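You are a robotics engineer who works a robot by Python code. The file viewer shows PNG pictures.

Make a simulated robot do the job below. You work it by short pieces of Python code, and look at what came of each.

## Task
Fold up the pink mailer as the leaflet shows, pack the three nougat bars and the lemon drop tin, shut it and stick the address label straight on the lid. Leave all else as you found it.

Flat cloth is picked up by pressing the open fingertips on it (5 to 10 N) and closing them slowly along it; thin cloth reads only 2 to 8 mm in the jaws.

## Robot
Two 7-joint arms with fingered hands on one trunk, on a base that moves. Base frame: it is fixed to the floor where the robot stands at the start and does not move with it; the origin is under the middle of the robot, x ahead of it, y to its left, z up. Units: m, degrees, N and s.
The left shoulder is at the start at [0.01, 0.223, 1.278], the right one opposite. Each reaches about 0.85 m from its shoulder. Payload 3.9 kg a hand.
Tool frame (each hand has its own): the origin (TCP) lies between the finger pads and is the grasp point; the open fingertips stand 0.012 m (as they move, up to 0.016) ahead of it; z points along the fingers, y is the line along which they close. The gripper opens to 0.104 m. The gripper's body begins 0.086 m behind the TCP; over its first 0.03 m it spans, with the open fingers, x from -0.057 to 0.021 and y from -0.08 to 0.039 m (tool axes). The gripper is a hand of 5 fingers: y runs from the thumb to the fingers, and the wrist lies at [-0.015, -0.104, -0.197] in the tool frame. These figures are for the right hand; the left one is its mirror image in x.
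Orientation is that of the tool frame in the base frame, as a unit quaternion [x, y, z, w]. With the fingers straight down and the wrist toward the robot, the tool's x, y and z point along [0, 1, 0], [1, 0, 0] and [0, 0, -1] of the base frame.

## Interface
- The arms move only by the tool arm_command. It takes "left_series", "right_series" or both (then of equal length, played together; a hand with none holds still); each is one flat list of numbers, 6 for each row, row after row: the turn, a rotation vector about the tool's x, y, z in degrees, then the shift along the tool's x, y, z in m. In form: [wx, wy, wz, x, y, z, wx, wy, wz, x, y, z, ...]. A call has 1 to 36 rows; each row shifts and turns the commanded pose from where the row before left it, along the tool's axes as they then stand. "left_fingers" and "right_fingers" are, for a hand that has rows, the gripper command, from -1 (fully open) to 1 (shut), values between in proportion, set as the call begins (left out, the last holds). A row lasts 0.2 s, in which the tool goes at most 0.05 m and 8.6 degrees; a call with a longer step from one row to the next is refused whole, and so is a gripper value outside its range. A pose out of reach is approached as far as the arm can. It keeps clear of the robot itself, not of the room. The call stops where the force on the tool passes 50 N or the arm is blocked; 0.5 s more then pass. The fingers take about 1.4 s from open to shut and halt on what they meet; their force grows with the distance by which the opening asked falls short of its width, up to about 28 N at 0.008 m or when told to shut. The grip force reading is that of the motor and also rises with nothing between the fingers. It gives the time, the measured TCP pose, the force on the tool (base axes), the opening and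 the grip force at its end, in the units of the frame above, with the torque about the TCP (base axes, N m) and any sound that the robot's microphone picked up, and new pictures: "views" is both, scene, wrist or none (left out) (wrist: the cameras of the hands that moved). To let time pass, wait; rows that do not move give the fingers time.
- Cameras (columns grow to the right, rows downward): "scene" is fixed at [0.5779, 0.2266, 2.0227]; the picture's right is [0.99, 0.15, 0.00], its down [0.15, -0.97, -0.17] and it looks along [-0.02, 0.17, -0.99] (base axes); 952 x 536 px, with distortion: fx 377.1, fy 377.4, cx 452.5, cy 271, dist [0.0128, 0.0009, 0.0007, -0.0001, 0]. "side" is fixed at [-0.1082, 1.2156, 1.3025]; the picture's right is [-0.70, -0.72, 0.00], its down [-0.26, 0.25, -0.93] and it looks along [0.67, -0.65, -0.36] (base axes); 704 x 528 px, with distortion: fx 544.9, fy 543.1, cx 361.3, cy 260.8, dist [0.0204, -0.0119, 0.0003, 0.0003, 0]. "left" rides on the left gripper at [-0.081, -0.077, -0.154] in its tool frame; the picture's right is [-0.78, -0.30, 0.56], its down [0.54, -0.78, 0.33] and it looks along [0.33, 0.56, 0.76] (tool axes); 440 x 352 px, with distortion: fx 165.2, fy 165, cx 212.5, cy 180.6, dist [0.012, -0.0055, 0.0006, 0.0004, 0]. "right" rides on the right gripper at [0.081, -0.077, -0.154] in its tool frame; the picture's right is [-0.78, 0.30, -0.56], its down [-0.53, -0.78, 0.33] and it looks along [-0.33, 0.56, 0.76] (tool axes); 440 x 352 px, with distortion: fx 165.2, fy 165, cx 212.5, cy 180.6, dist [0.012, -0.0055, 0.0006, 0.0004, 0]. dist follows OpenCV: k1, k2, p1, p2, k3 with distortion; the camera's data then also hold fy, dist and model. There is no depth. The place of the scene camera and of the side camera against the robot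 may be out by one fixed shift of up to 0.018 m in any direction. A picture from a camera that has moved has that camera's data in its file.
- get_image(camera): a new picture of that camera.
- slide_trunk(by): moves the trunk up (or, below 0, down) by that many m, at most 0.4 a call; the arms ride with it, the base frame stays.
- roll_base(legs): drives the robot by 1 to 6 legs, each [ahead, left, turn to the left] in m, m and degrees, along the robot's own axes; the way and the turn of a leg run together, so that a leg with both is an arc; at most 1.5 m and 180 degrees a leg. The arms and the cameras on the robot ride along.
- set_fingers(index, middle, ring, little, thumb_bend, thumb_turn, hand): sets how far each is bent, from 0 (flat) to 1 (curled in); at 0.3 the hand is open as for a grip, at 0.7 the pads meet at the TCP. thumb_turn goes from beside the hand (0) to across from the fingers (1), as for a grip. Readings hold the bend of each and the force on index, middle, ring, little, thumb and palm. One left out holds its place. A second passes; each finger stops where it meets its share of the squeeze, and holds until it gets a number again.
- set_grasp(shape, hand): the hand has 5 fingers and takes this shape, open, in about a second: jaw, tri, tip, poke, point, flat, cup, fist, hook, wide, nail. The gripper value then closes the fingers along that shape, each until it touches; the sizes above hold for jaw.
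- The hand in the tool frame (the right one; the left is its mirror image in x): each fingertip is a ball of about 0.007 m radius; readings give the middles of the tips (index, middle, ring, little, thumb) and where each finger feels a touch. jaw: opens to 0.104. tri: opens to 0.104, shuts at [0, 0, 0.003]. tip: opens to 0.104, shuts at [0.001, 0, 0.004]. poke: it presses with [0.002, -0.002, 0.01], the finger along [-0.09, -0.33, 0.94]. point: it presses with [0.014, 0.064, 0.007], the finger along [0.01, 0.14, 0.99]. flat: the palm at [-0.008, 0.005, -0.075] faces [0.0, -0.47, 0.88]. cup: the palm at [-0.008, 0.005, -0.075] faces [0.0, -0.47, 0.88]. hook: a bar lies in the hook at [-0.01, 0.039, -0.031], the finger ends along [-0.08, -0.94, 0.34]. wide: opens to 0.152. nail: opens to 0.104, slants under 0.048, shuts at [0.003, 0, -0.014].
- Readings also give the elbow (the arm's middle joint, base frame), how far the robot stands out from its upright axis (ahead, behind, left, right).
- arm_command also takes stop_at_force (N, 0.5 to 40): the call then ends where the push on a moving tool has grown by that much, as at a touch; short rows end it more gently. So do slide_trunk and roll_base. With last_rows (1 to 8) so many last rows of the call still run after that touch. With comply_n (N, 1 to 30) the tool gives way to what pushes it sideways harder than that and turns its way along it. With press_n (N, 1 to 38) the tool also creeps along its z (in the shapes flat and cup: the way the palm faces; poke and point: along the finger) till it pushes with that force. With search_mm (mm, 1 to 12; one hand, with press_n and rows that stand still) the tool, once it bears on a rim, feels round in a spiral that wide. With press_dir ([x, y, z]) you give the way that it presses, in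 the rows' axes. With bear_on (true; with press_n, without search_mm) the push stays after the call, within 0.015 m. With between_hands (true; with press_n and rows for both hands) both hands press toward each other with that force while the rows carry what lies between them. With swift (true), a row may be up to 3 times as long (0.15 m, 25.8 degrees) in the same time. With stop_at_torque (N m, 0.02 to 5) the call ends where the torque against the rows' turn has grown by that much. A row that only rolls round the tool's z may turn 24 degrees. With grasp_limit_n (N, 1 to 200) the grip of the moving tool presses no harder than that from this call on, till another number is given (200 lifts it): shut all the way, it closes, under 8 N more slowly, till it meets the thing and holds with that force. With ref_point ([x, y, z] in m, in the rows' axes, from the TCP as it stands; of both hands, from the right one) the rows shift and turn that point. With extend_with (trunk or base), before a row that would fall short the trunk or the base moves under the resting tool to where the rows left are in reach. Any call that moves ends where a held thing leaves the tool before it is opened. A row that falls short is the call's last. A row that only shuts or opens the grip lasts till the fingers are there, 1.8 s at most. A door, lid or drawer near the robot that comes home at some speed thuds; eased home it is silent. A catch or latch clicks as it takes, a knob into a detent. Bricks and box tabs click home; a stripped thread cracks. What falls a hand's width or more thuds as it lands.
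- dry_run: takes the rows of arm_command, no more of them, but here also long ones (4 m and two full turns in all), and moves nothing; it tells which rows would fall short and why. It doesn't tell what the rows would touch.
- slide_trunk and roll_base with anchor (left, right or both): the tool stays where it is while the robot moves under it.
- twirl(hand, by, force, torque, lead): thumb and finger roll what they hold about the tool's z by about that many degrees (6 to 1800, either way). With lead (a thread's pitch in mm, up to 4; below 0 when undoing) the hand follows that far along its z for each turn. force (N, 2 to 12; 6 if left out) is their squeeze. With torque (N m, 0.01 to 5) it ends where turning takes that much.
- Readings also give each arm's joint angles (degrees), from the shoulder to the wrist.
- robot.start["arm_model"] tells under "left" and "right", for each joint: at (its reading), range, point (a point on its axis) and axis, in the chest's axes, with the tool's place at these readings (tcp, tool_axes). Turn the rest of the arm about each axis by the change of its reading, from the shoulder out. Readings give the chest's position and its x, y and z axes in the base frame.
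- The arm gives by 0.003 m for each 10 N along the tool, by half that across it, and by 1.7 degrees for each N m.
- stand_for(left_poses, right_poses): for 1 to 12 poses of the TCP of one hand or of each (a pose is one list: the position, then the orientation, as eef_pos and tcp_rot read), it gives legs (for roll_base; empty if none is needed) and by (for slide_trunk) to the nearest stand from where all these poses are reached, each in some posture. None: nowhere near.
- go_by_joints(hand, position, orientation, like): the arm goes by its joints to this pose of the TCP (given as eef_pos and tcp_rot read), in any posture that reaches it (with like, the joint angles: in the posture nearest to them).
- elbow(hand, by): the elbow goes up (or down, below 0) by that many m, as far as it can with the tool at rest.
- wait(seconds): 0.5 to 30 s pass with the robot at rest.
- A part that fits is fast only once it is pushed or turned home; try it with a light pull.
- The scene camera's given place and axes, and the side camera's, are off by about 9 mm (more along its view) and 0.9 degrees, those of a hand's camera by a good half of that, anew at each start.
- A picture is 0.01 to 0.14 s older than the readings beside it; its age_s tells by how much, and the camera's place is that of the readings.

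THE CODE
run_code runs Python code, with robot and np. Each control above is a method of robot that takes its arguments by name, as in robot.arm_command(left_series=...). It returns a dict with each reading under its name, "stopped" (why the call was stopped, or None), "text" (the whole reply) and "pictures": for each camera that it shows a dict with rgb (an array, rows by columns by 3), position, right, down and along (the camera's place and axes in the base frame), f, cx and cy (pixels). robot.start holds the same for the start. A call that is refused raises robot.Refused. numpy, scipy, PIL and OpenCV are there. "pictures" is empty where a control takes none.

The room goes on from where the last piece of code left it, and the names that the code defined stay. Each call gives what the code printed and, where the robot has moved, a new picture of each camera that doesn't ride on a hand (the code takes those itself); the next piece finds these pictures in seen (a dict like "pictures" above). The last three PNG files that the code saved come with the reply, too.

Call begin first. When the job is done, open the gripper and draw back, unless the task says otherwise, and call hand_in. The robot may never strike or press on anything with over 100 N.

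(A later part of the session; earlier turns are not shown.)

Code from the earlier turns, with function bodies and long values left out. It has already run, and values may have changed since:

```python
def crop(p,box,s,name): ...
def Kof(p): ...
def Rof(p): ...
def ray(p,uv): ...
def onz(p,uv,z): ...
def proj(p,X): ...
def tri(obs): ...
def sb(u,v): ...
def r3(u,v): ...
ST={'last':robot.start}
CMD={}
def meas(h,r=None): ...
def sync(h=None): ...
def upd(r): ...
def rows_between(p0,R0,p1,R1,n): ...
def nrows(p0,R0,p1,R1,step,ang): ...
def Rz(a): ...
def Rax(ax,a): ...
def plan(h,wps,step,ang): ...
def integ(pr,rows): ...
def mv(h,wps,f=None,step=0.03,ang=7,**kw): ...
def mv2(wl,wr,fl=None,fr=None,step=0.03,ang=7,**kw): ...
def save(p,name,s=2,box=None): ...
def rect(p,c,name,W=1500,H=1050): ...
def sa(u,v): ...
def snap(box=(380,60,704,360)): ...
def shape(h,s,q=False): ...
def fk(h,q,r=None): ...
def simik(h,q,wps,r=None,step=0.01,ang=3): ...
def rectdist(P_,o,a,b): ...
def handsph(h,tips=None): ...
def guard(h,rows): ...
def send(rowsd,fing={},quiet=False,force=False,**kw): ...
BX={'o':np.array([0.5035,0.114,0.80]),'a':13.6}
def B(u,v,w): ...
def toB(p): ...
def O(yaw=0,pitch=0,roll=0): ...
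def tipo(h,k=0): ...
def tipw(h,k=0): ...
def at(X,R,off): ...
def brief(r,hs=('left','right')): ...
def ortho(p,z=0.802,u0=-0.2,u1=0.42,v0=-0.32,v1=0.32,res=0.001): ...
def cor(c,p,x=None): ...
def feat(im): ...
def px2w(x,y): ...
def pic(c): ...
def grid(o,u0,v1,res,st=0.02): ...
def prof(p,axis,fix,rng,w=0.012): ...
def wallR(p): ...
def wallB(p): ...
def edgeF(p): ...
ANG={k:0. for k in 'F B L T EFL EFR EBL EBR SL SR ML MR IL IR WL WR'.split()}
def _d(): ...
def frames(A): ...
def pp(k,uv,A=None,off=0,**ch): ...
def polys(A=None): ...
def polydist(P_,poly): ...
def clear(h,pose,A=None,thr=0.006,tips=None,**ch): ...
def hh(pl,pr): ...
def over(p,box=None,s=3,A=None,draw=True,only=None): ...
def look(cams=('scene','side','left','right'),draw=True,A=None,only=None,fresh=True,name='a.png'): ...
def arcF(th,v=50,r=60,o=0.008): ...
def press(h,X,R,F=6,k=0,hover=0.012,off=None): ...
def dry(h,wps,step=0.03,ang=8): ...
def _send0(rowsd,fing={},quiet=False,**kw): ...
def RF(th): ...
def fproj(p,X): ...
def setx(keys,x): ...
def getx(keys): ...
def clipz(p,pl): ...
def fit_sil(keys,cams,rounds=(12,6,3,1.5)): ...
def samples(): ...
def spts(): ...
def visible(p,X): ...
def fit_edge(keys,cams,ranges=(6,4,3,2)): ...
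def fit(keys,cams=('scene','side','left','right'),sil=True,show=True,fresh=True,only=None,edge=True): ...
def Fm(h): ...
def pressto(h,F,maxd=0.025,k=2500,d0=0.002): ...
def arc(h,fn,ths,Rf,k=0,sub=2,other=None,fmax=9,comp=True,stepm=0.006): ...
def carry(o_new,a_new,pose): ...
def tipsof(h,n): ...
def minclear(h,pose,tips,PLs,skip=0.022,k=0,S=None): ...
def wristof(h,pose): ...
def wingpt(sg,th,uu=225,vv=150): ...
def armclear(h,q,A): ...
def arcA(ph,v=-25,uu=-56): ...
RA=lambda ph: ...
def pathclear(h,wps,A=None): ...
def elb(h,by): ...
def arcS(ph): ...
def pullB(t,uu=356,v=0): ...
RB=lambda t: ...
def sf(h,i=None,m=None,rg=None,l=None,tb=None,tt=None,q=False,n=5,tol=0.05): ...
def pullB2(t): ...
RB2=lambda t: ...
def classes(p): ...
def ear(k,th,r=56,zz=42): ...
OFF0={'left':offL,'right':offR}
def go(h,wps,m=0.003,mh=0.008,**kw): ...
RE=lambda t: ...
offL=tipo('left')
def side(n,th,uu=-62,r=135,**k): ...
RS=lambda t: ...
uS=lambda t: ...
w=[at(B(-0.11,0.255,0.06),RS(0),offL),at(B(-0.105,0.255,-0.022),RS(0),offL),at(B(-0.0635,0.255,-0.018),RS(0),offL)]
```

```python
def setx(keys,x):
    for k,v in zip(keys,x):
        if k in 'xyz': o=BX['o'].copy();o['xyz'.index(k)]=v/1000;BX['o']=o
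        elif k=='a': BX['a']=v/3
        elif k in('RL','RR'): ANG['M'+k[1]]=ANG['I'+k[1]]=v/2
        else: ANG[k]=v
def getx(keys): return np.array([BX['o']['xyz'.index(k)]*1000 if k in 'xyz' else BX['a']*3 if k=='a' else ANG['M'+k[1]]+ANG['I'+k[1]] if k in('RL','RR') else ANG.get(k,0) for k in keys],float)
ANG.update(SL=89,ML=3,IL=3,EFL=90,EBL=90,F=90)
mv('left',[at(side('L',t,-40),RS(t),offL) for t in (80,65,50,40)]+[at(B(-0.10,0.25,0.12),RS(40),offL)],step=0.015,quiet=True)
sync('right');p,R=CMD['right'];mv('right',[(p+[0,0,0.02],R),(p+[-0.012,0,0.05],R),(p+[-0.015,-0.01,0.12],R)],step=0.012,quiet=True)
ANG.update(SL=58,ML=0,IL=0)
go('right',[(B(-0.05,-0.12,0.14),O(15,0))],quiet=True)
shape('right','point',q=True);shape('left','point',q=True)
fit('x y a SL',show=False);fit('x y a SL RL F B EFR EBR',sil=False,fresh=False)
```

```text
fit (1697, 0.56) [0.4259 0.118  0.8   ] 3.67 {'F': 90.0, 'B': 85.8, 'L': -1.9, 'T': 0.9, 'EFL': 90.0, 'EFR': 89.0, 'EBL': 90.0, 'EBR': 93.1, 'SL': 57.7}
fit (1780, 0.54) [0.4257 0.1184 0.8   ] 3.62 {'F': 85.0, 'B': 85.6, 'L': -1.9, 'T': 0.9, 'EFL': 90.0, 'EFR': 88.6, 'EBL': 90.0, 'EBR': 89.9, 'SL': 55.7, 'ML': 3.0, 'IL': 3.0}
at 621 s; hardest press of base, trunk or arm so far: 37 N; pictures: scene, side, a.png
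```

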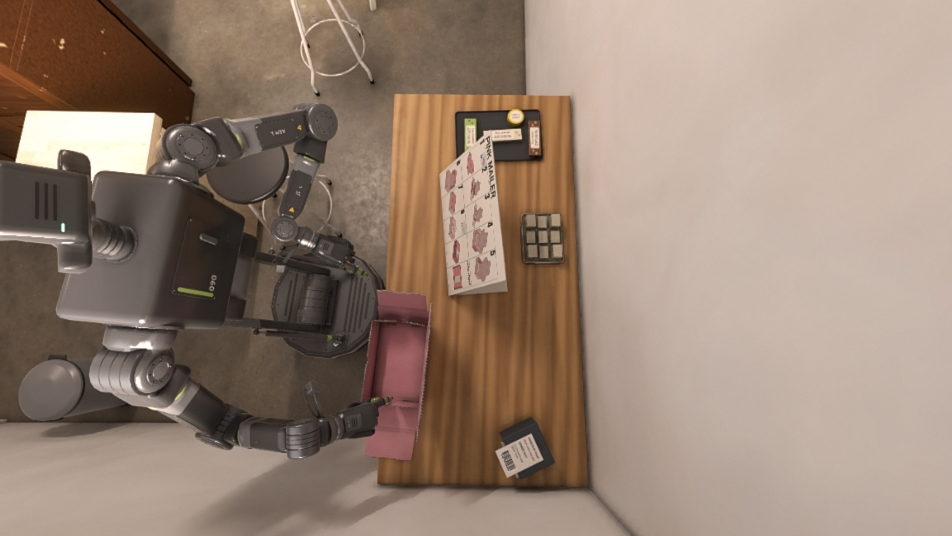

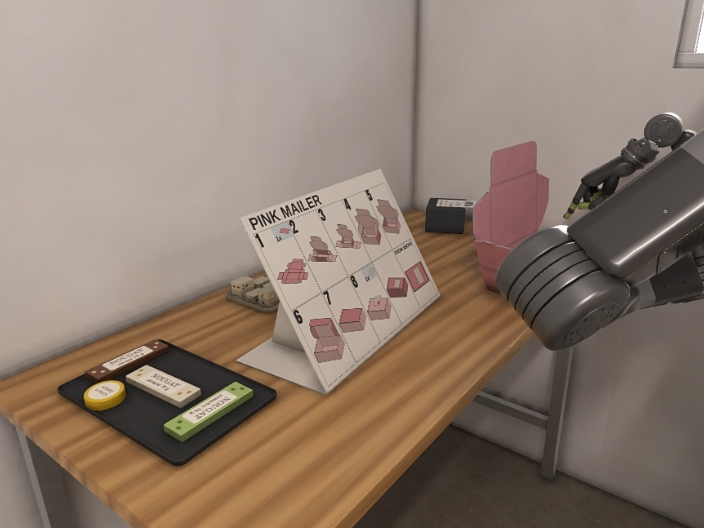

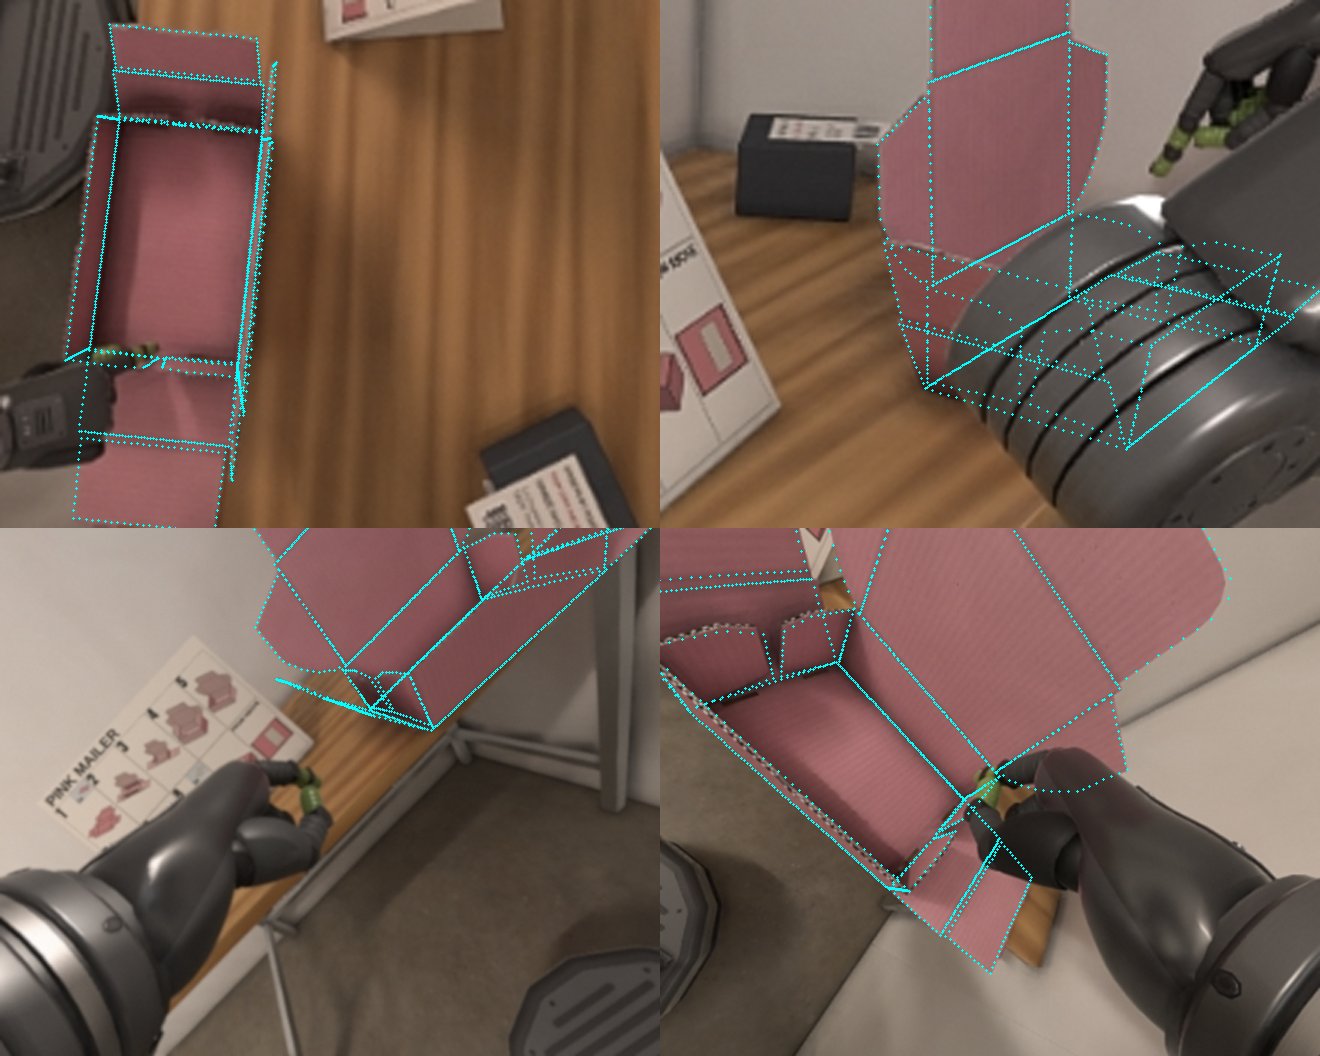

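```python
shape('left','point');offL=tipo('left')
Rl=O(-32,-18)
hp=at(B(0.02,0.01,0.009),Rl,offL);print(clear('left',hp,thr=0.02))
go('left',[at(B(-0.09,0.20,0.20),O(-25,0),offL),at(B(-0.04,0.06,0.19),O(-30,-10),offL),at(B(0.015,0.01,0.12),Rl,offL),at(B(0.02,0.01,0.013),Rl,offL),(None,None,3)],quiet=True)
pressto('left',13,k=1600)
sf('right',0,n=3);offR=tipo('right');OFF0['right']=offR
RS=lambda t:O(-8+max(t,0)*0.2,22-max(t,0)*0.15)
uS=lambda t:-50+min(max(t-6,0),24)*0.5
w=[at(B(-0.07,-0.19,0.11),O(-5,10),offR),at(B(-0.10,-0.24,0.05),RS(0),offR),at(B(-0.10,-0.24,-0.022),RS(0),offR),at(B(-0.052,-0.24,-0.02),RS(0),offR)]
print(edgeF(side('R',0,uS(0),r=120)),pathclear('right',w),dry('right',w+[at(side('R',t,uS(t),r=120),RS(t),offR) for t in (0,30,60,90)]))
for th in (0,30,60,90):
    ps=at(side('R',th,uS(th),r=120),RS(th),offR);print(th,clear('right',ps,SR=th),hh(ps,meas('left')))
```

```text
point [0.28, 1.0, 1.0, 1.0, 0.99, 0.87] [[-0.0135, 0.0628, -0.0006], [0.0093, -0.0076, -0.0582], [0.025, -0.009, -0.0638], [0.0371, -0.0105, -0.0666], [-0.0184, 0.0314, -0.0267]]
{'base:idx': 0, 'table:idx': 2}
t=634.7   L tcpB=[-0.024  0.052  0.027] idxB=[0.0184 0.0088 0.0085] F=[-3.2  4.2 13.7] ff=[13.8, 0.0, 0.0, 0.0, 0.0, 0.0] q=[ 61  -6 -92  63  49 -63  46]
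[0.33, 1.0, 1.0, 1.0, 0.98, 0.87] [[0.0081, 0.0527, 0.004], [-0.0096, -0.007, -0.0565], [-0.0245, -0.0099, -0.0629], [-0.0367, -0.0099, -0.0672], [0.0176, 0.0298, -0.0275]] [0.1, 0.0, 0.1, 0.0, 0.0, 0.0]
-0.0177523510874349 ((-0.0086, 'IR', 'idx', '41/42'), 0.082) every row is in reach {'armwall': 0.085, 'armleaf': 0.546, 'armtable': 0.218, 'handwall': 0.067, 'handleaf': 0.392} q=[-16.  28.  18. 126.  39. -69.  -7.]
0 {'IR:idx': -6} 0.189
30 {'IR:idx': -7, 'IR:mid': 6} 0.176
60 {'IR:idx': -7, 'IR:mid': 4, 'IR:thumb': 3} 0.153
90 {'IR:idx': -1, 'IR:thumb': -5} 0.108
at 640 s; hardest press of base, trunk or arm so far: 37 N; pictures: scene, side
```

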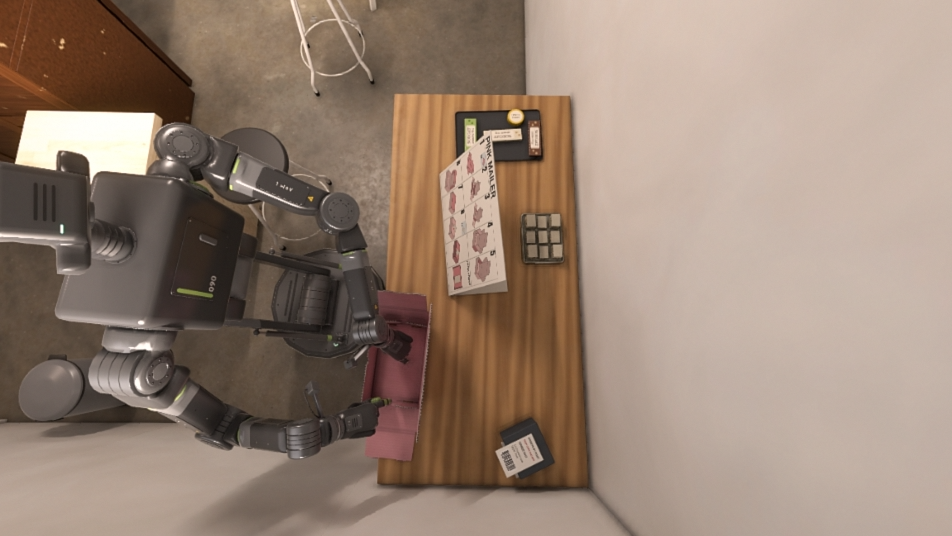

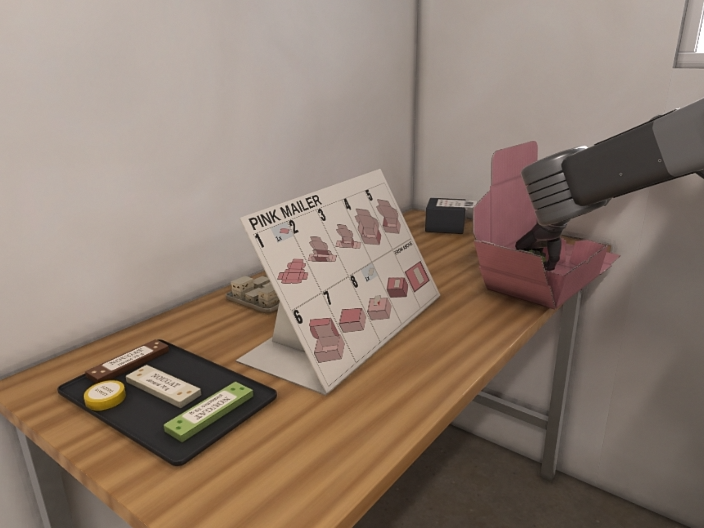

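```python
for i in range(4):
    r=upd(robot.set_fingers(hand='right',index=0.0));print(r['right_bend'],r['right_fingertips'][0],r['right_finger forces'],[l for l in r['text'].split('\n') if not any(l.startswith(k) for k in ('left_','right_','time','trunk','robot x','stands','chest','hardest','stops'))])
    if r['right_bend'][0]<0.04: break
```

```text
[0.34, 1.0, 1.0, 1.0, 0.98, 0.87] [0.0065, 0.0519, 0.0052] [0.0, 0.0, 0.1, 0.1, 0.0, 0.1] []
[0.34, 1.0, 1.0, 1.0, 0.97, 0.87] [0.008, 0.051, 0.0048] [0.0, 0.0, 0.1, 0.0, 0.0, 0.0] []
[0.34, 1.0, 1.0, 1.0, 0.97, 0.87] [0.0064, 0.0514, 0.0051] [0.1, 0.1, 0.0, 0.0, 0.0, 0.0] []
[0.35, 1.0, 1.0, 1.0, 0.97, 0.87] [0.0076, 0.0486, 0.0059] [0.1, 0.0, 0.0, 0.0, 0.1, 0.0] []
at 644 s; hardest press of base, trunk or arm so far: 37 N; pictures: scene, side
```

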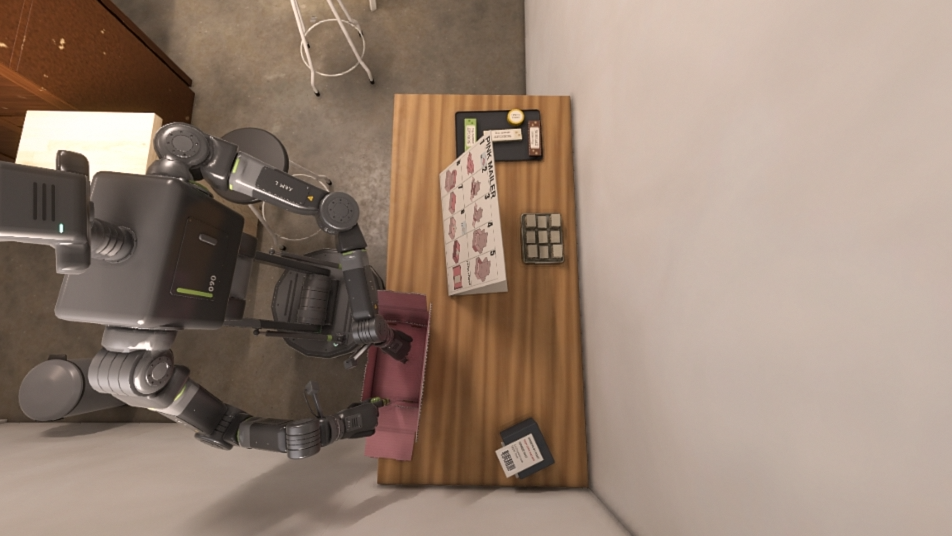

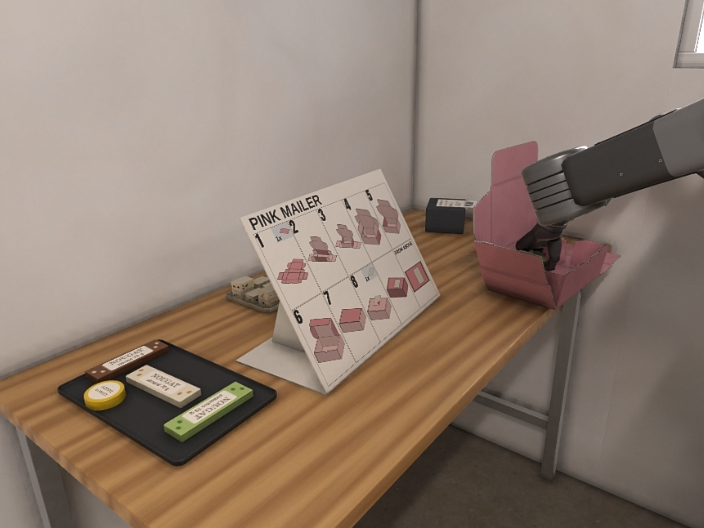

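```python
for i in range(3):
    r=upd(robot.wait(seconds=1));print(r['right_bend'],r['right_fingertips'][0])
if r['right_bend'][0]>0.1:
    r=upd(robot.set_fingers(hand='right',index=0.0,middle=1,ring=1,little=1,thumb_bend=1,thumb_turn=0.8));print(r['right_bend'],r['right_fingertips'][0])
    for i in range(2):
        r=upd(robot.wait(seconds=1));print(r['right_bend'],r['right_fingertips'][0])
```

```text
[0.35, 1.0, 1.0, 1.0, 0.97, 0.87] [0.0076, 0.0486, 0.0059]
[0.35, 1.0, 1.0, 1.0, 0.97, 0.87] [0.0076, 0.0486, 0.0059]
[0.35, 1.0, 1.0, 1.0, 0.97, 0.87] [0.0076, 0.0486, 0.0059]
[0.35, 1.0, 1.0, 1.0, 1.0, 0.86] [0.0076, 0.0486, 0.0059]
[0.35, 1.0, 1.0, 1.0, 1.0, 0.86] [0.0076, 0.0486, 0.0059]
[0.35, 1.0, 1.0, 1.0, 1.0, 0.86] [0.0076, 0.0486, 0.0059]
at 650 s; hardest press of base, trunk or arm so far: 37 N; pictures: scene, side
```

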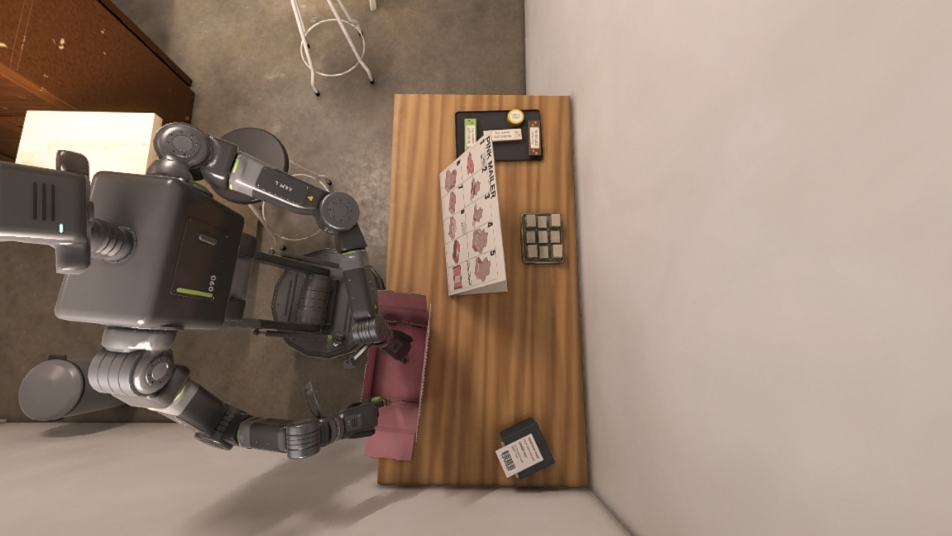

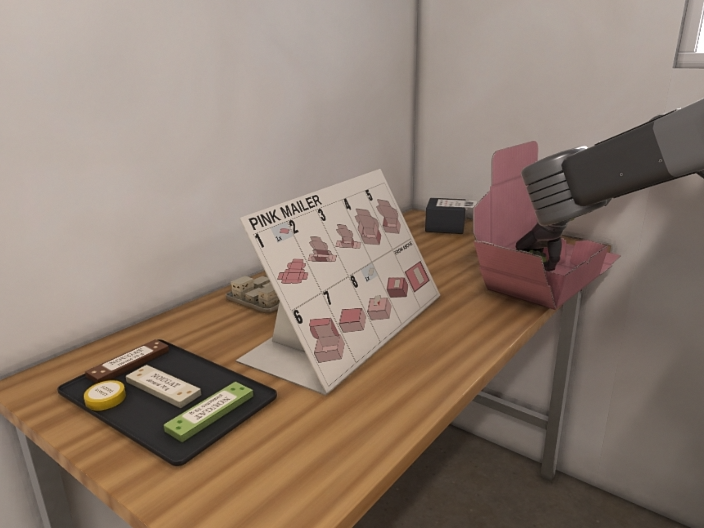

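```python
go('right',[(B(-0.08,-0.15,0.14),O(0,0))],quiet=True)
shape('right','flat');shape('right','flat')
sf('right',0,1,1,1,1,0.6,n=4);r=upd(robot.wait(seconds=1));print(r['right_bend'],r['right_fingertips'])
```

```text
flat [0.01, 0.0, 0.0, 0.0, 0.7, 0.0] [[0.0121, 0.0958, -0.024], [-0.0108, 0.1065, -0.0193], [-0.0328, 0.0981, -0.0243], [-0.0552, 0.0756, -0.0357], [0.042, 0.0569, -0.0471]]
flat [0.01, 0.0, 0.0, 0.0, 0.7, 0.0] [[0.0121, 0.0958, -0.024], [-0.0108, 0.1065, -0.0193], [-0.0328, 0.0981, -0.0243], [-0.0552, 0.0756, -0.0357], [0.0394, 0.0554, -0.0465]]
[0.01, 0.61, 0.69, 0.61, 1.0, 0.34] [[0.0121, 0.0958, -0.024], [-0.0115, 0.018, 0.0045], [-0.028, 0.0104, -0.0015], [-0.0578, 0.0156, -0.0161], [0.0331, 0.0387, -0.0427]] [0.0, 0.0, 0.0, 0.0, 0.1, 0.0]
[0.01, 0.73, 0.75, 0.71, 1.0, 0.19] [[0.0121, 0.0958, -0.024], [-0.0098, 0.0015, -0.0031], [-0.026, -0.0035, -0.0099], [-0.0525, 0.0074, -0.0189], [0.0354, 0.0373, -0.0439]]
at 661 s; hardest press of base, trunk or arm so far: 37 N; pictures: scene, side
```

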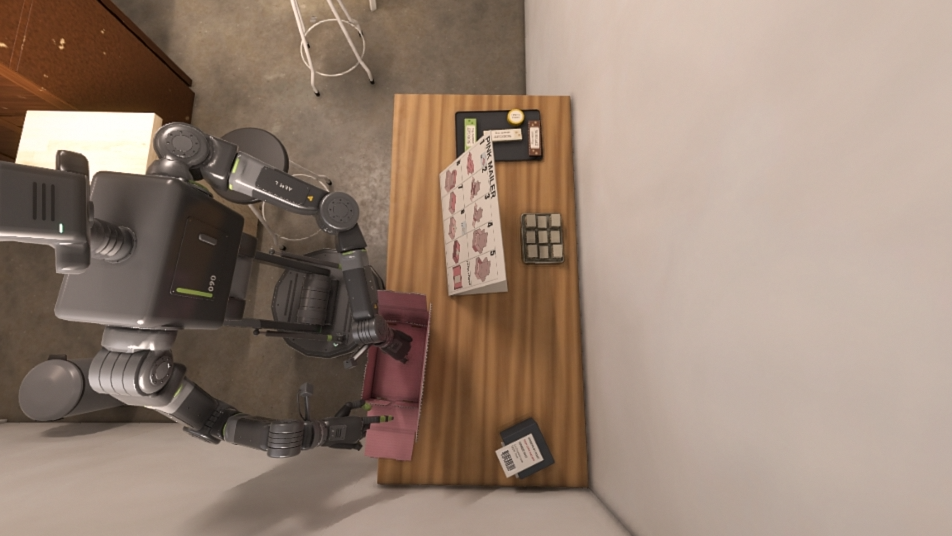

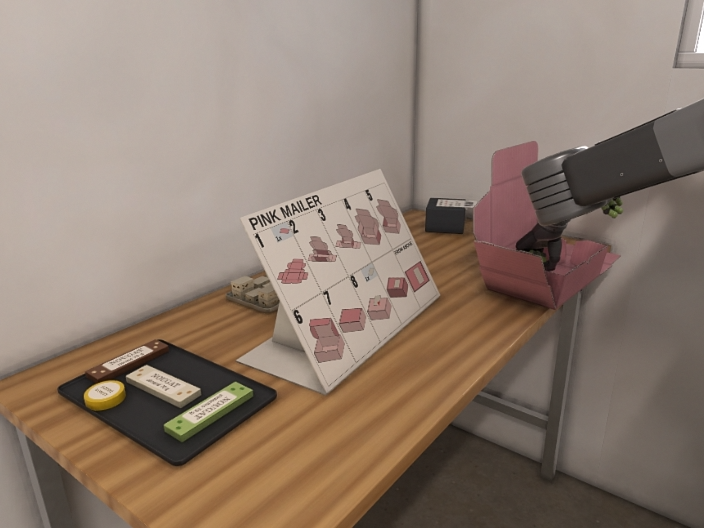

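```python
mv('right',[(None,None,2)],grasp_limit_n=200,quiet=True)
sf('right',0,1,1,1,1,0.6,n=4);r=upd(robot.wait(seconds=1));print(r['right_bend'],r['right_fingertips'])
offR=tipo('right');OFF0['right']=offR
RS=lambda t:O(-8+max(t,0)*0.25,24-max(t,0)*0.15)
uS=lambda t:-52+min(max(t-6,0),24)*0.5
w=[at(B(-0.05,-0.20,0.11),O(-5,10),offR),at(B(-0.10,-0.24,0.05),RS(0),offR),at(B(-0.10,-0.24,-0.022),RS(0),offR),at(B(-0.054,-0.24,-0.02),RS(0),offR)]
for th in (0,30,60,90):
    ps=at(side('R',th,uS(th),r=120),RS(th),offR);print(th,clear('right',ps,SR=th),hh(ps,meas('left')))
go('right',w,step=0.02,quiet=True)
arc('right',lambda t:side('R',t,uS(t),r=120),[-2,10,25,45,65,85],RS,other='left',comp=False,sub=3,fmax=6)
ANG.update(SR=83,MR=2,IR=2);fit('x y a SR RR F B',sil=False,show=False)
```

```text
[0.01, 1.0, 1.0, 1.0, 1.0, 0.81] [[0.0121, 0.0958, -0.024], [-0.0092, -0.0067, -0.0571], [-0.0247, -0.0095, -0.0626], [-0.0393, -0.0109, -0.067], [0.0229, 0.0359, -0.0347]] [0.0, 0.0, 0.1, 0.0, 0.0, 0.0]
[0.01, 1.0, 1.0, 1.0, 1.0, 0.81] [[0.0121, 0.0958, -0.024], [-0.0092, -0.0067, -0.0571], [-0.0247, -0.0095, -0.0626], [-0.0393, -0.0109, -0.067], [0.0229, 0.0359, -0.0347]]
0 {'IR:idx': -5} 0.217
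30 {'IR:idx': -8} 0.198
60 {'IR:idx': -2} 0.176
90 {'IR:idx': 0} 0.14
-2 tip [ -51. -240.  -10.] err [1. 0. 1.] F [-0.2 -0.1 -0.4] [0.3, 0.1, 0.1, 0.0, 0.0] ('o', array([ 0.9, -0.7, 10.3])) []
10 tip [ -50. -239.   14.] err [-0.  1.  0.] F [-0.5 -0.3 -0.8] [1.3, 0.1, 0.1, 0.1, 0.0] ('o', array([ 0.6, -0. , 10.5])) []
25 tip [ -39. -227.   57.] err [ 3.  6. 12.] F [-0.6 -1.  -0.9] [1.0, 0.0, 0.0, 0.1, 0.1] ('o', array([ 0.8,  0.1, 10.7])) []
45 tip [ -37. -214.   89.] err [ 3. -3.  8.] F [-0.3 -0.9 -0.6] [1.0, 0.0, 0.0, 0.1, 0.0] ('o', array([ 0.8, -0.1, 10.5])) []
65 tip [ -36. -185.  111.] err [ 4. -7.  4.] F [-0.  -0.7 -0.1] [0.7, 0.0, 0.1, 0.1, 0.0] ('o', array([ 0. ,  0.6, 11.5])) []
85 tip [ -40. -132.  122.] err [-0.  7.  2.] F [-0.2 -0.7  0.2] [0.8, 0.0, 0.0, 0.0, 0.1] ('o', array([ 0.1,  0.2, 10.9])) []
fit (2072, 0.55) [0.4241 0.1183 0.8   ] 3.5 {'F': 86.0, 'B': 85.5, 'L': -1.9, 'T': 0.9, 'EFL': 90.0, 'EFR': 88.6, 'EBL': 90.0, 'EBR': 89.9, 'SL': 55.7, 'SR': 92.2, 'ML': 3.0, 'MR': 0.4, 'IL': 3.0, 'IR': 0.4}
at 688 s; hardest press of base, trunk or arm so far: 37 N; pictures: scene, side
```

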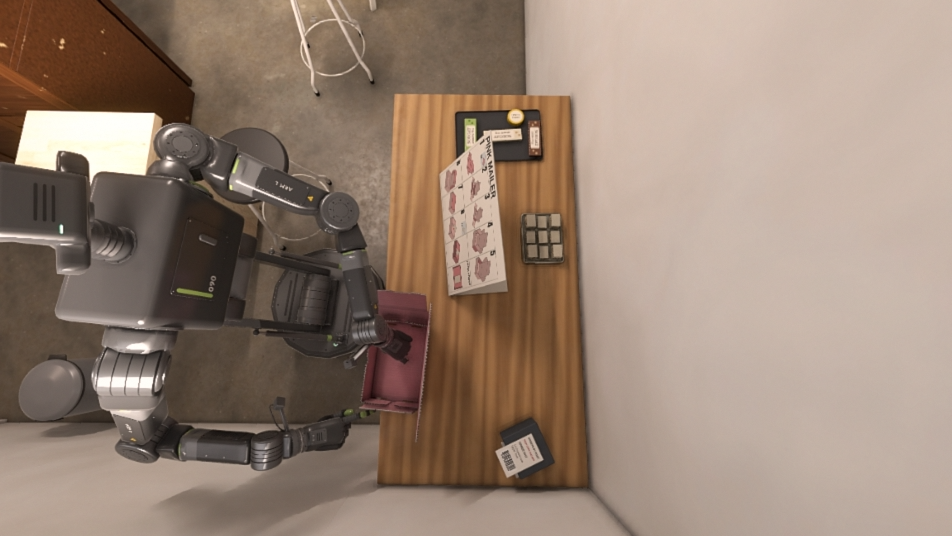

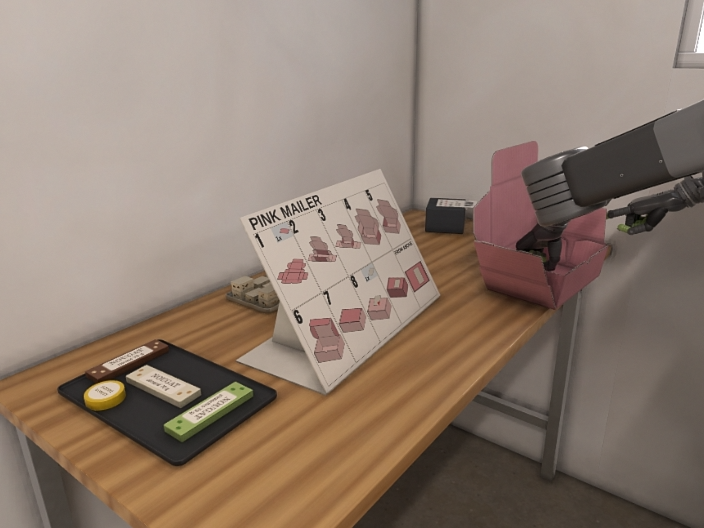

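```python
mv('right',[at(side('R',t,-40,r=120),RS(t),offR) for t in (70,55,42)]+[at(B(-0.09,-0.22,0.12),RS(40),offR)],step=0.015,quiet=True)
ANG.update(SR=60);fit('x y a SR RR',sil=False,show=False)
shape('right','jaw',q=True);shape('right','jaw',q=True)
GT={}
for g in (0.9,0.7,0.5,0.3,0.1,-0.1):
    r=mv('right',[(None,None,1)],f=g,quiet=True);r=mv('right',[(None,None,3)],quiet=True);GT[g]=np.array(r['right_fingertips']);print(g,r['right_finger_gap'],r['right_fingertips'])
```

```text
fit (1843, 0.52) [0.4235 0.1175 0.8   ] 3.51 {'F': 86.0, 'B': 85.5, 'L': -1.9, 'T': 0.9, 'EFL': 90.0, 'EFR': 88.6, 'EBL': 90.0, 'EBR': 89.9, 'SL': 55.7, 'SR': 68.9, 'ML': 3.0, 'MR': -21.7, 'IL': 3.0, 'IR': -21.7}
0.9 0.0033 [[0.0057, 0.0096, 0.0037], [-0.0105, 0.0097, 0.0044], [-0.0273, 0.0109, 0.0002], [-0.0426, 0.0131, -0.0128], [0.0, -0.0114, 0.0033]]
0.7 0.0121 [[0.006, 0.0157, 0.0046], [-0.0108, 0.0151, 0.0039], [-0.0269, 0.0152, -0.0002], [-0.0422, 0.017, -0.0121], [-0.0004, -0.0156, 0.0028]]
0.5 0.0244 [[0.0057, 0.0199, 0.004], [-0.011, 0.0194, 0.004], [-0.027, 0.0212, 0.0005], [-0.0424, 0.0227, -0.0126], [0.0004, -0.0212, 0.0029]]
0.3 0.0335 [[0.0068, 0.0247, 0.0041], [-0.0107, 0.0245, 0.0042], [-0.0275, 0.0264, 0.0004], [-0.0423, 0.0276, -0.0121], [-0.0003, -0.0258, 0.0029]]
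0.1 0.044 [[0.0056, 0.0302, 0.0038], [-0.0114, 0.0298, 0.0037], [-0.0263, 0.0305, -0.0002], [-0.0426, 0.0332, -0.0124], [0.0003, -0.0313, 0.003]]
-0.1 0.0578 [[0.0063, 0.0349, 0.0045], [-0.0114, 0.0349, 0.0045], [-0.0268, 0.0359, 0.0003], [-0.043, 0.0373, -0.0114], [-0.0009, -0.0368, 0.0036]]
at 705 s; hardest press of base, trunk or arm so far: 37 N; pictures: scene, side
```

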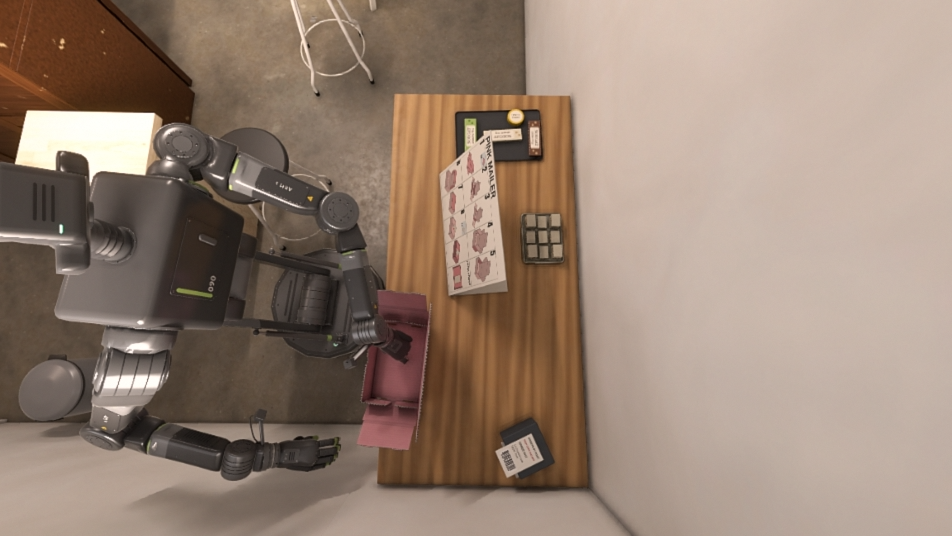

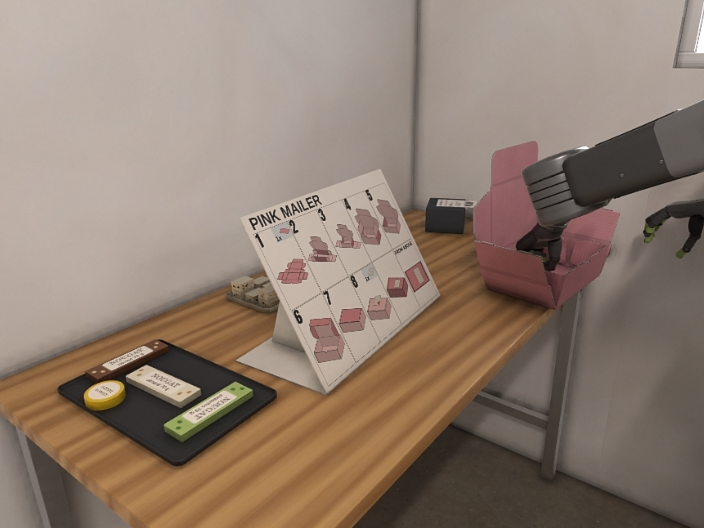

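```python
ANG.update(SR=58,MR=0,IR=0);fit('SR',show=False,fresh=False)
r=mv('right',[(None,None,1)],f=-1,quiet=True)
p,R=CMD['left'];mv('left',[(p+[0,0,0.025],R)],quiet=True)
Rr=O(0,0)
e=toB(pp('IR',(0,-282)));print(e)
w=[(B(-0.06,e[1]-0.03,0.13),Rr),(B(0.0,e[1]-0.028,0.125),Rr)]
print(pathclear('right',w),dry('right',w))
go('right',w,quiet=True)
tdir=Rz(8.4)@[0,1,0]
pl,Rl_=CMD['left'];pr,Rr_=CMD['right']
mv('right',[(pr+tdir*0.04,Rz(4)@Rr_)],step=0.006,quiet=True)
pr,Rr_=CMD['right']
mv2([(pl+tdir*0.08,Rl_)],[(pr+tdir*0.085,Rr_)],step=0.006)
mv('right',[(pr+tdir*0.03,Rr_)],step=0.012,quiet=True)
BX['o']=BX['o']+tdir*0.08;BX['a']=7
fit('x y a SR',show=False);fit('x y a SR SL F B',sil=False,fresh=False)
```

```text
fit (1906, 0.5) [0.4235 0.1175 0.8   ] 3.51 {'F': 86.0, 'B': 85.5, 'L': -1.9, 'T': 0.9, 'EFL': 90.0, 'EFR': 88.6, 'EBL': 90.0, 'EBR': 89.9, 'SL': 55.7, 'SR': 51.0, 'ML': 3.0, 'IL': 3.0}
[-0.     -0.2221  0.1265]
((0.0037, 'IR', 'idx', '6/25'), 0.13) every row is in reach {'armwall': 0.052, 'armleaf': 0.578, 'armtable': 0.286, 'handwall': 0.044, 'handleaf': 0.484} q=[  6.  48.   5. 100.  46. -69.   4.]
t=716.8   L tcpB=[-0.029  0.133  0.046] idxB=[0.015  0.0898 0.0274] F=[-0.8  0.3 -0.1] ff=[0.1, 0.1, 0.0, 0.0, 0.1, 0.1] q=[ 64   9 -92  82  50 -68  48]
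  R tcpB=[-0.011 -0.124  0.124] idxB=[ 0.0468 -0.113   0.1212] F=[-0.2 -0.3  0.2] ff=[0.1, 0.1, 0.0, 0.0, 0.1, 0.0] q=[  8  40  -6 114  34 -76  16] elw=0.15
fit (1731, 0.54) [0.4164 0.1815 0.8   ] 3.86 {'F': 86.0, 'B': 85.5, 'L': -1.9, 'T': 0.9, 'EFL': 90.0, 'EFR': 88.6, 'EBL': 90.0, 'EBR': 89.9, 'SL': 55.7, 'SR': 52.9, 'ML': 3.0, 'IL': 3.0}
fit (1728, 0.59) [0.419  0.1816 0.8   ] 3.64 {'F': 83.7, 'B': 86.3, 'L': -1.9, 'T': 0.9, 'EFL': 90.0, 'EFR': 88.6, 'EBL': 90.0, 'EBR': 89.9, 'SL': 52.9, 'SR': 52.9, 'ML': 3.0, 'IL': 3.0}
at 718 s; hardest press of base, trunk or arm so far: 37 N; pictures: scene, side, a.png
```

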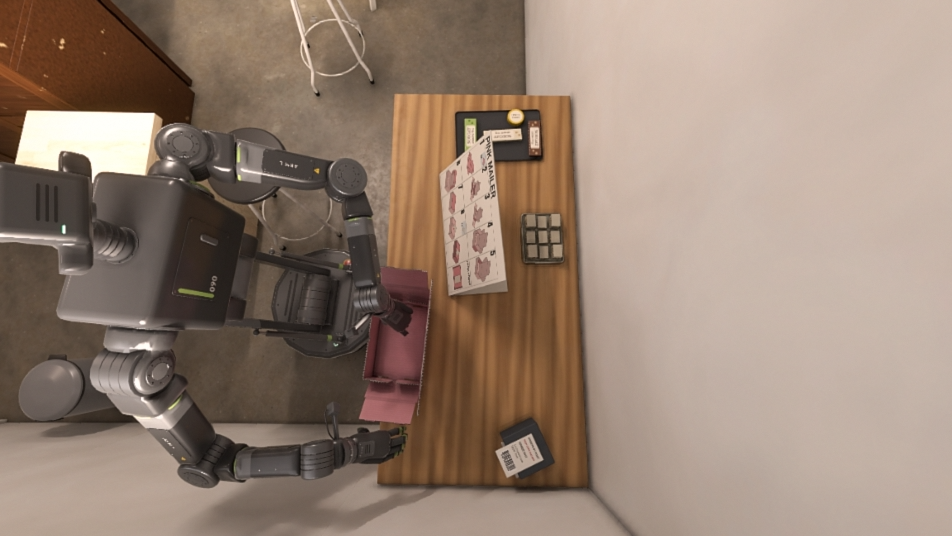

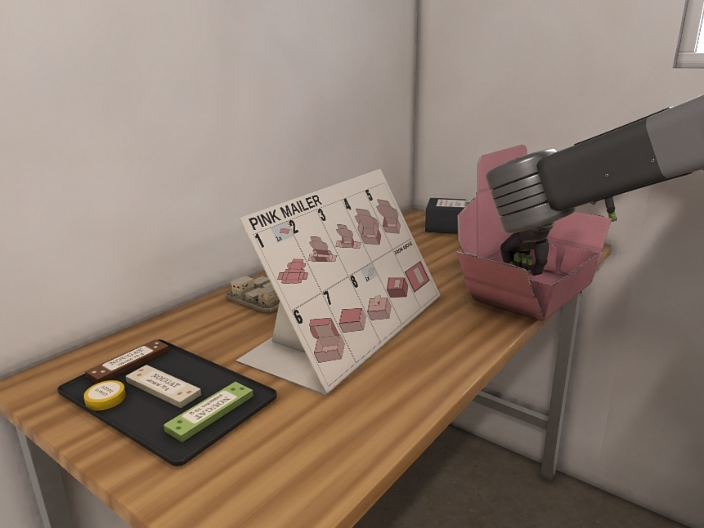

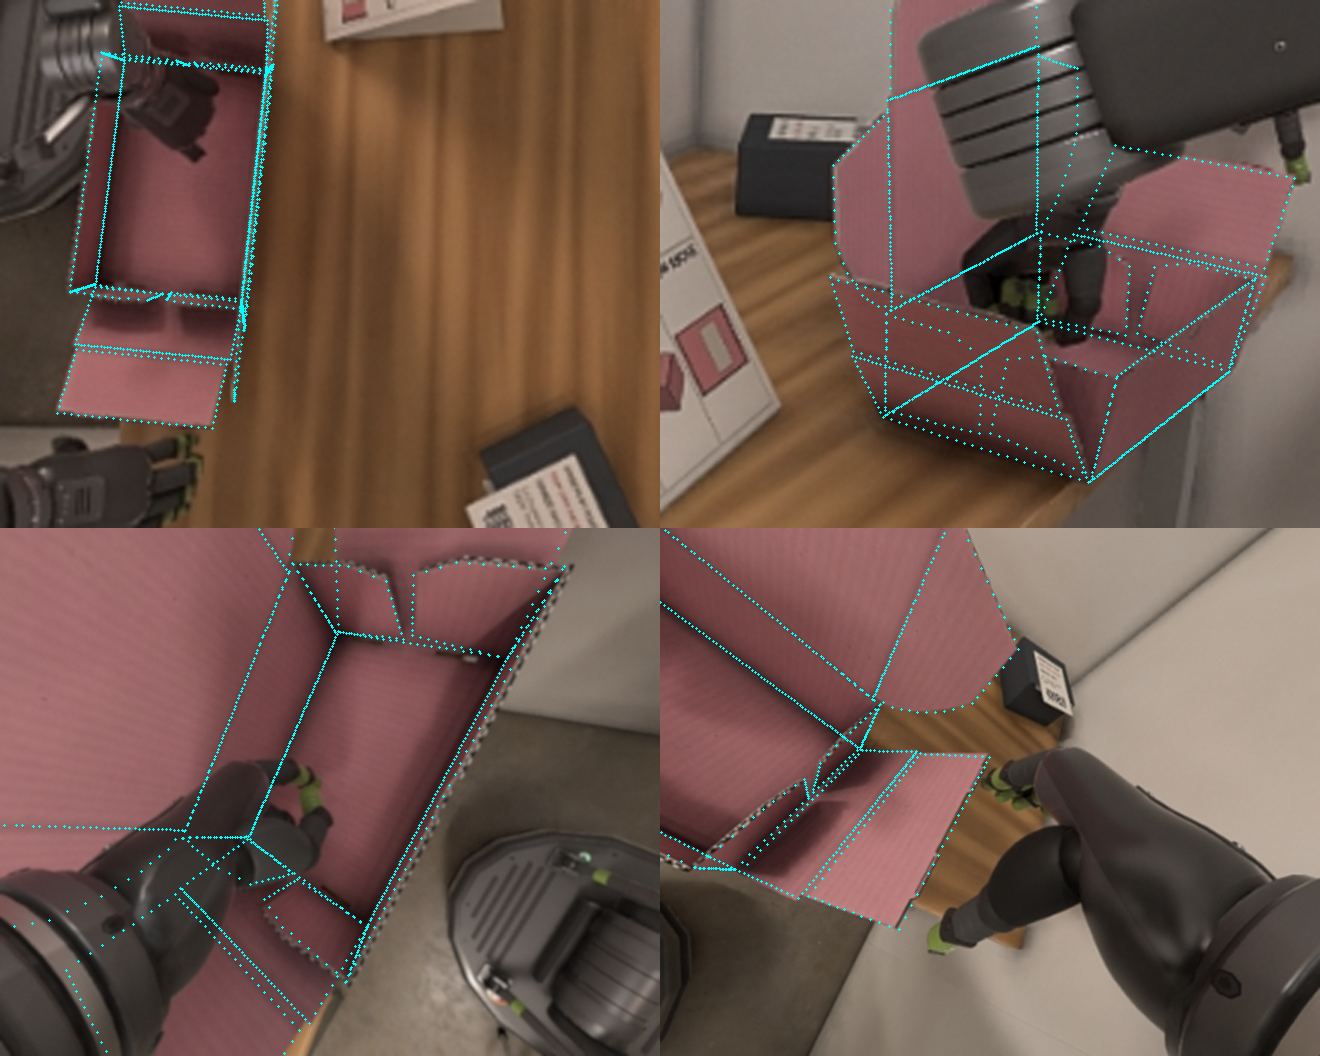

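```python
Rl=O(-32,-18)
go('left',[at(B(0.018,0.03,0.02),Rl,offL),at(B(0.018,0.03,0.012),Rl,offL),(None,None,3)],quiet=True,m=0)
pressto('left',14,k=1600)
r=mv('right',[(None,None,1)],f=0.0,quiet=True);r=mv('right',[(None,None,3)],quiet=True);offM=tipo('right',1);print(offM,tipo('right',4))
def rp(n,s,z,yaw,pit,off,u=0.003):
    sg=1 if n=='L' else -1
    return at(B(u,sg*(0.1205-s),z),O(-sg*yaw,pit),off)
ROLL=[(-0.125,0.11,45,-10),(-0.06,0.125,70,-5),(-0.008,0.138,88,3),(0.0226,0.135,90,10),(0.047,0.117,90,15),(0.056,0.093,90,18),(0.057,0.06,90,8),(0.057,0.045,90,0)]
ST8=[(53,0),(68,0),(90,0),(90,30),(90,60),(90,90),(90,122),(90,135)]
W=[rp('R',*x,offM) for x in ROLL]
for w_,(a,b) in zip(W,ST8): print(a,b,clear('right',w_,SR=a,MR=b/2,IR=b/2),hh(w_,meas('left')))
print(pathclear('right',W[:1]),dry('right',W,step=0.04,ang=8.5))
```

```text
t=723.4   L tcpB=[-0.025  0.073  0.027] idxB=[0.0171 0.0308 0.0093] F=[-2.6  3.6 13.8] ff=[13.7, 0.1, 0.1, 0.1, 0.0, 0.0] q=[ 62   9 -93  80  48 -64  48]
[-0.0112  0.0327  0.0042] [ 0.     -0.0342  0.003 ]
53 0 {'IR:idx': -2, 'IR:mid': 3} 0.22
68 0 {'IR:idx': -5, 'IR:lit': -4, 'IR:ring': -6, 'IR:mid': -8} 0.154
90 0 {'IR:idx': -8, 'IR:lit': -2, 'IR:ring': -7, 'IR:mid': -6} 0.107
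90 30 {'IR:idx': -2, 'IR:ring': -1, 'IR:mid': -2} 0.081
90 60 {'IR:idx': -3, 'IR:ring': 1, 'IR:mid': -3} 0.055
90 90 {'EFR:thumb': 2, 'SR:thumb': 0, 'MR:thumb': 2, 'IR:idx': 0, 'IR:ring': 5, 'IR:mid': 0} 0.039
90 122 {'EFR:thumb': 3, 'SR:thumb': 1, 'MR:thumb': 5, 'IR:idx': 0, 'IR:ring': 4, 'IR:mid': 0} 0.024
90 135 {'EFR:thumb': 2, 'SR:thumb': 0, 'MR:thumb': 0, 'IR:idx': 2, 'IR:mid': 2} 0.024
((-0.0025, 'IR', 'idx', '10/11'), 0.163) every row is in reach {'armwall': 0.052, 'armleaf': 0.395, 'armtable': 0.195, 'handwall': 0.059, 'handleaf': 0.242} q=[ 30.  34. -27.  79.  77. -85. -75.]
at 727 s; hardest press of base, trunk or arm so far: 37 N; pictures: scene, side
```

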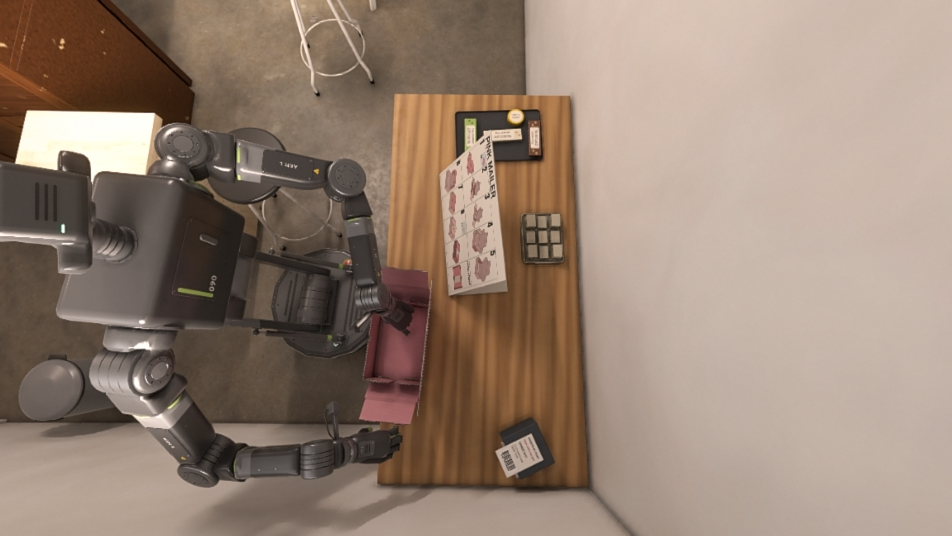

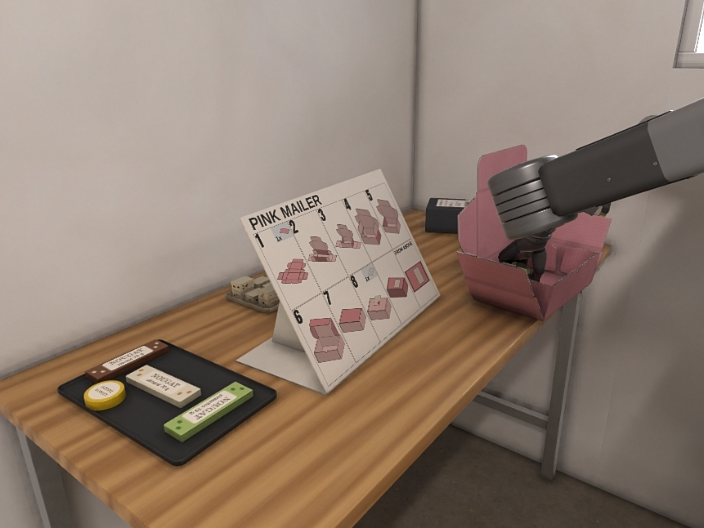

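```python
def steps(h,W,other,fmax=9,step=0.006,k=1,ang=5):
    for w_ in W:
        r=mv(h,[w_,(None,None,3)],step=step,ang=ang,quiet=True)
        ex=[l for l in r['text'].split('\n') if l and not any(l.startswith(k_) for k_ in ('left_','right_','time','trunk','robot x','stands','chest','left joints','right joints','hardest','stops so','stopped'))]
        print('tip',(toB(tipw(h,k))*1000).round(),'th',(toB(tipw(h,4))*1000).round(),'F',(Rz(BX['a']).T@Fm(h)).round(1),r[h+'_finger forces'],'o',(Rz(BX['a']).T@Fm(other)).round(1),ex or '')
        if r['stopped'] or np.linalg.norm(Fm(h))>fmax: print('halt');return False
    return True
steps('right',[rp('R',-0.135,0.11,45,-10,offM)],'left',step=0.02)
steps('right',W[1:3]+[rp('R',0.008,0.138,90,7,offM)]+W[3:5],'left')
ANG.update(SR=91,MR=30,IR=30);fit('x y a SR RR F B',sil=False)
```

```text
tip [   4. -253.  110.] th [ -51. -291.  123.] F [ 0.1 -0.3 -0.1] [0.1, 0.0, 0.0, 0.0, 0.0, 0.1] o [-1.   1.5 12.2] 
tip [   1. -182.  125.] th [ -32. -241.  132.] F [-0.2 -0.6  0.3] [0.0, 0.4, 0.0, 0.0, 0.0, 0.0] o [-0.7  1.4 12.4] 
tip [   3. -129.  138.] th [ -10. -195.  136.] F [ 0.3 -0.7  0.2] [0.0, 0.8, 0.1, 0.0, 0.1, 0.0] o [-0.7  1.2 12.8] 
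tip [   2. -114.  139.] th [  -9. -181.  132.] F [ 0.  -1.6  0.1] [0.0, 1.4, 0.0, 0.1, 0.1, 0.0] o [-0.2  0.7 11.6] 
tip [  1. -98. 138.] th [ -10. -166.  127.] F [-0.  -1.9  0.7] [0.0, 1.4, 0.0, 0.0, 0.1, 0.1] o [-1.2  1.6 12.5] 
tip [  4. -72. 115.] th [  -7. -138.   99.] F [ 0.1 -1.7  2. ] [1.9, 0.0, 0.0, 0.0, 0.1, 0.0] o [-0.5  0.8 11.7] 
fit (1724, 0.52) [0.4167 0.1808 0.8   ] 3.34 {'F': 85.7, 'B': 85.8, 'L': -1.9, 'T': 0.9, 'EFL': 90.0, 'EFR': 88.6, 'EBL': 90.0, 'EBR': 89.9, 'SL': 52.9, 'SR': 92.1, 'ML': 3.0, 'MR': 32.1, 'IL': 3.0, 'IR': 32.1}
at 740 s; hardest press of base, trunk or arm so far: 37 N; pictures: scene, side, a.png
```

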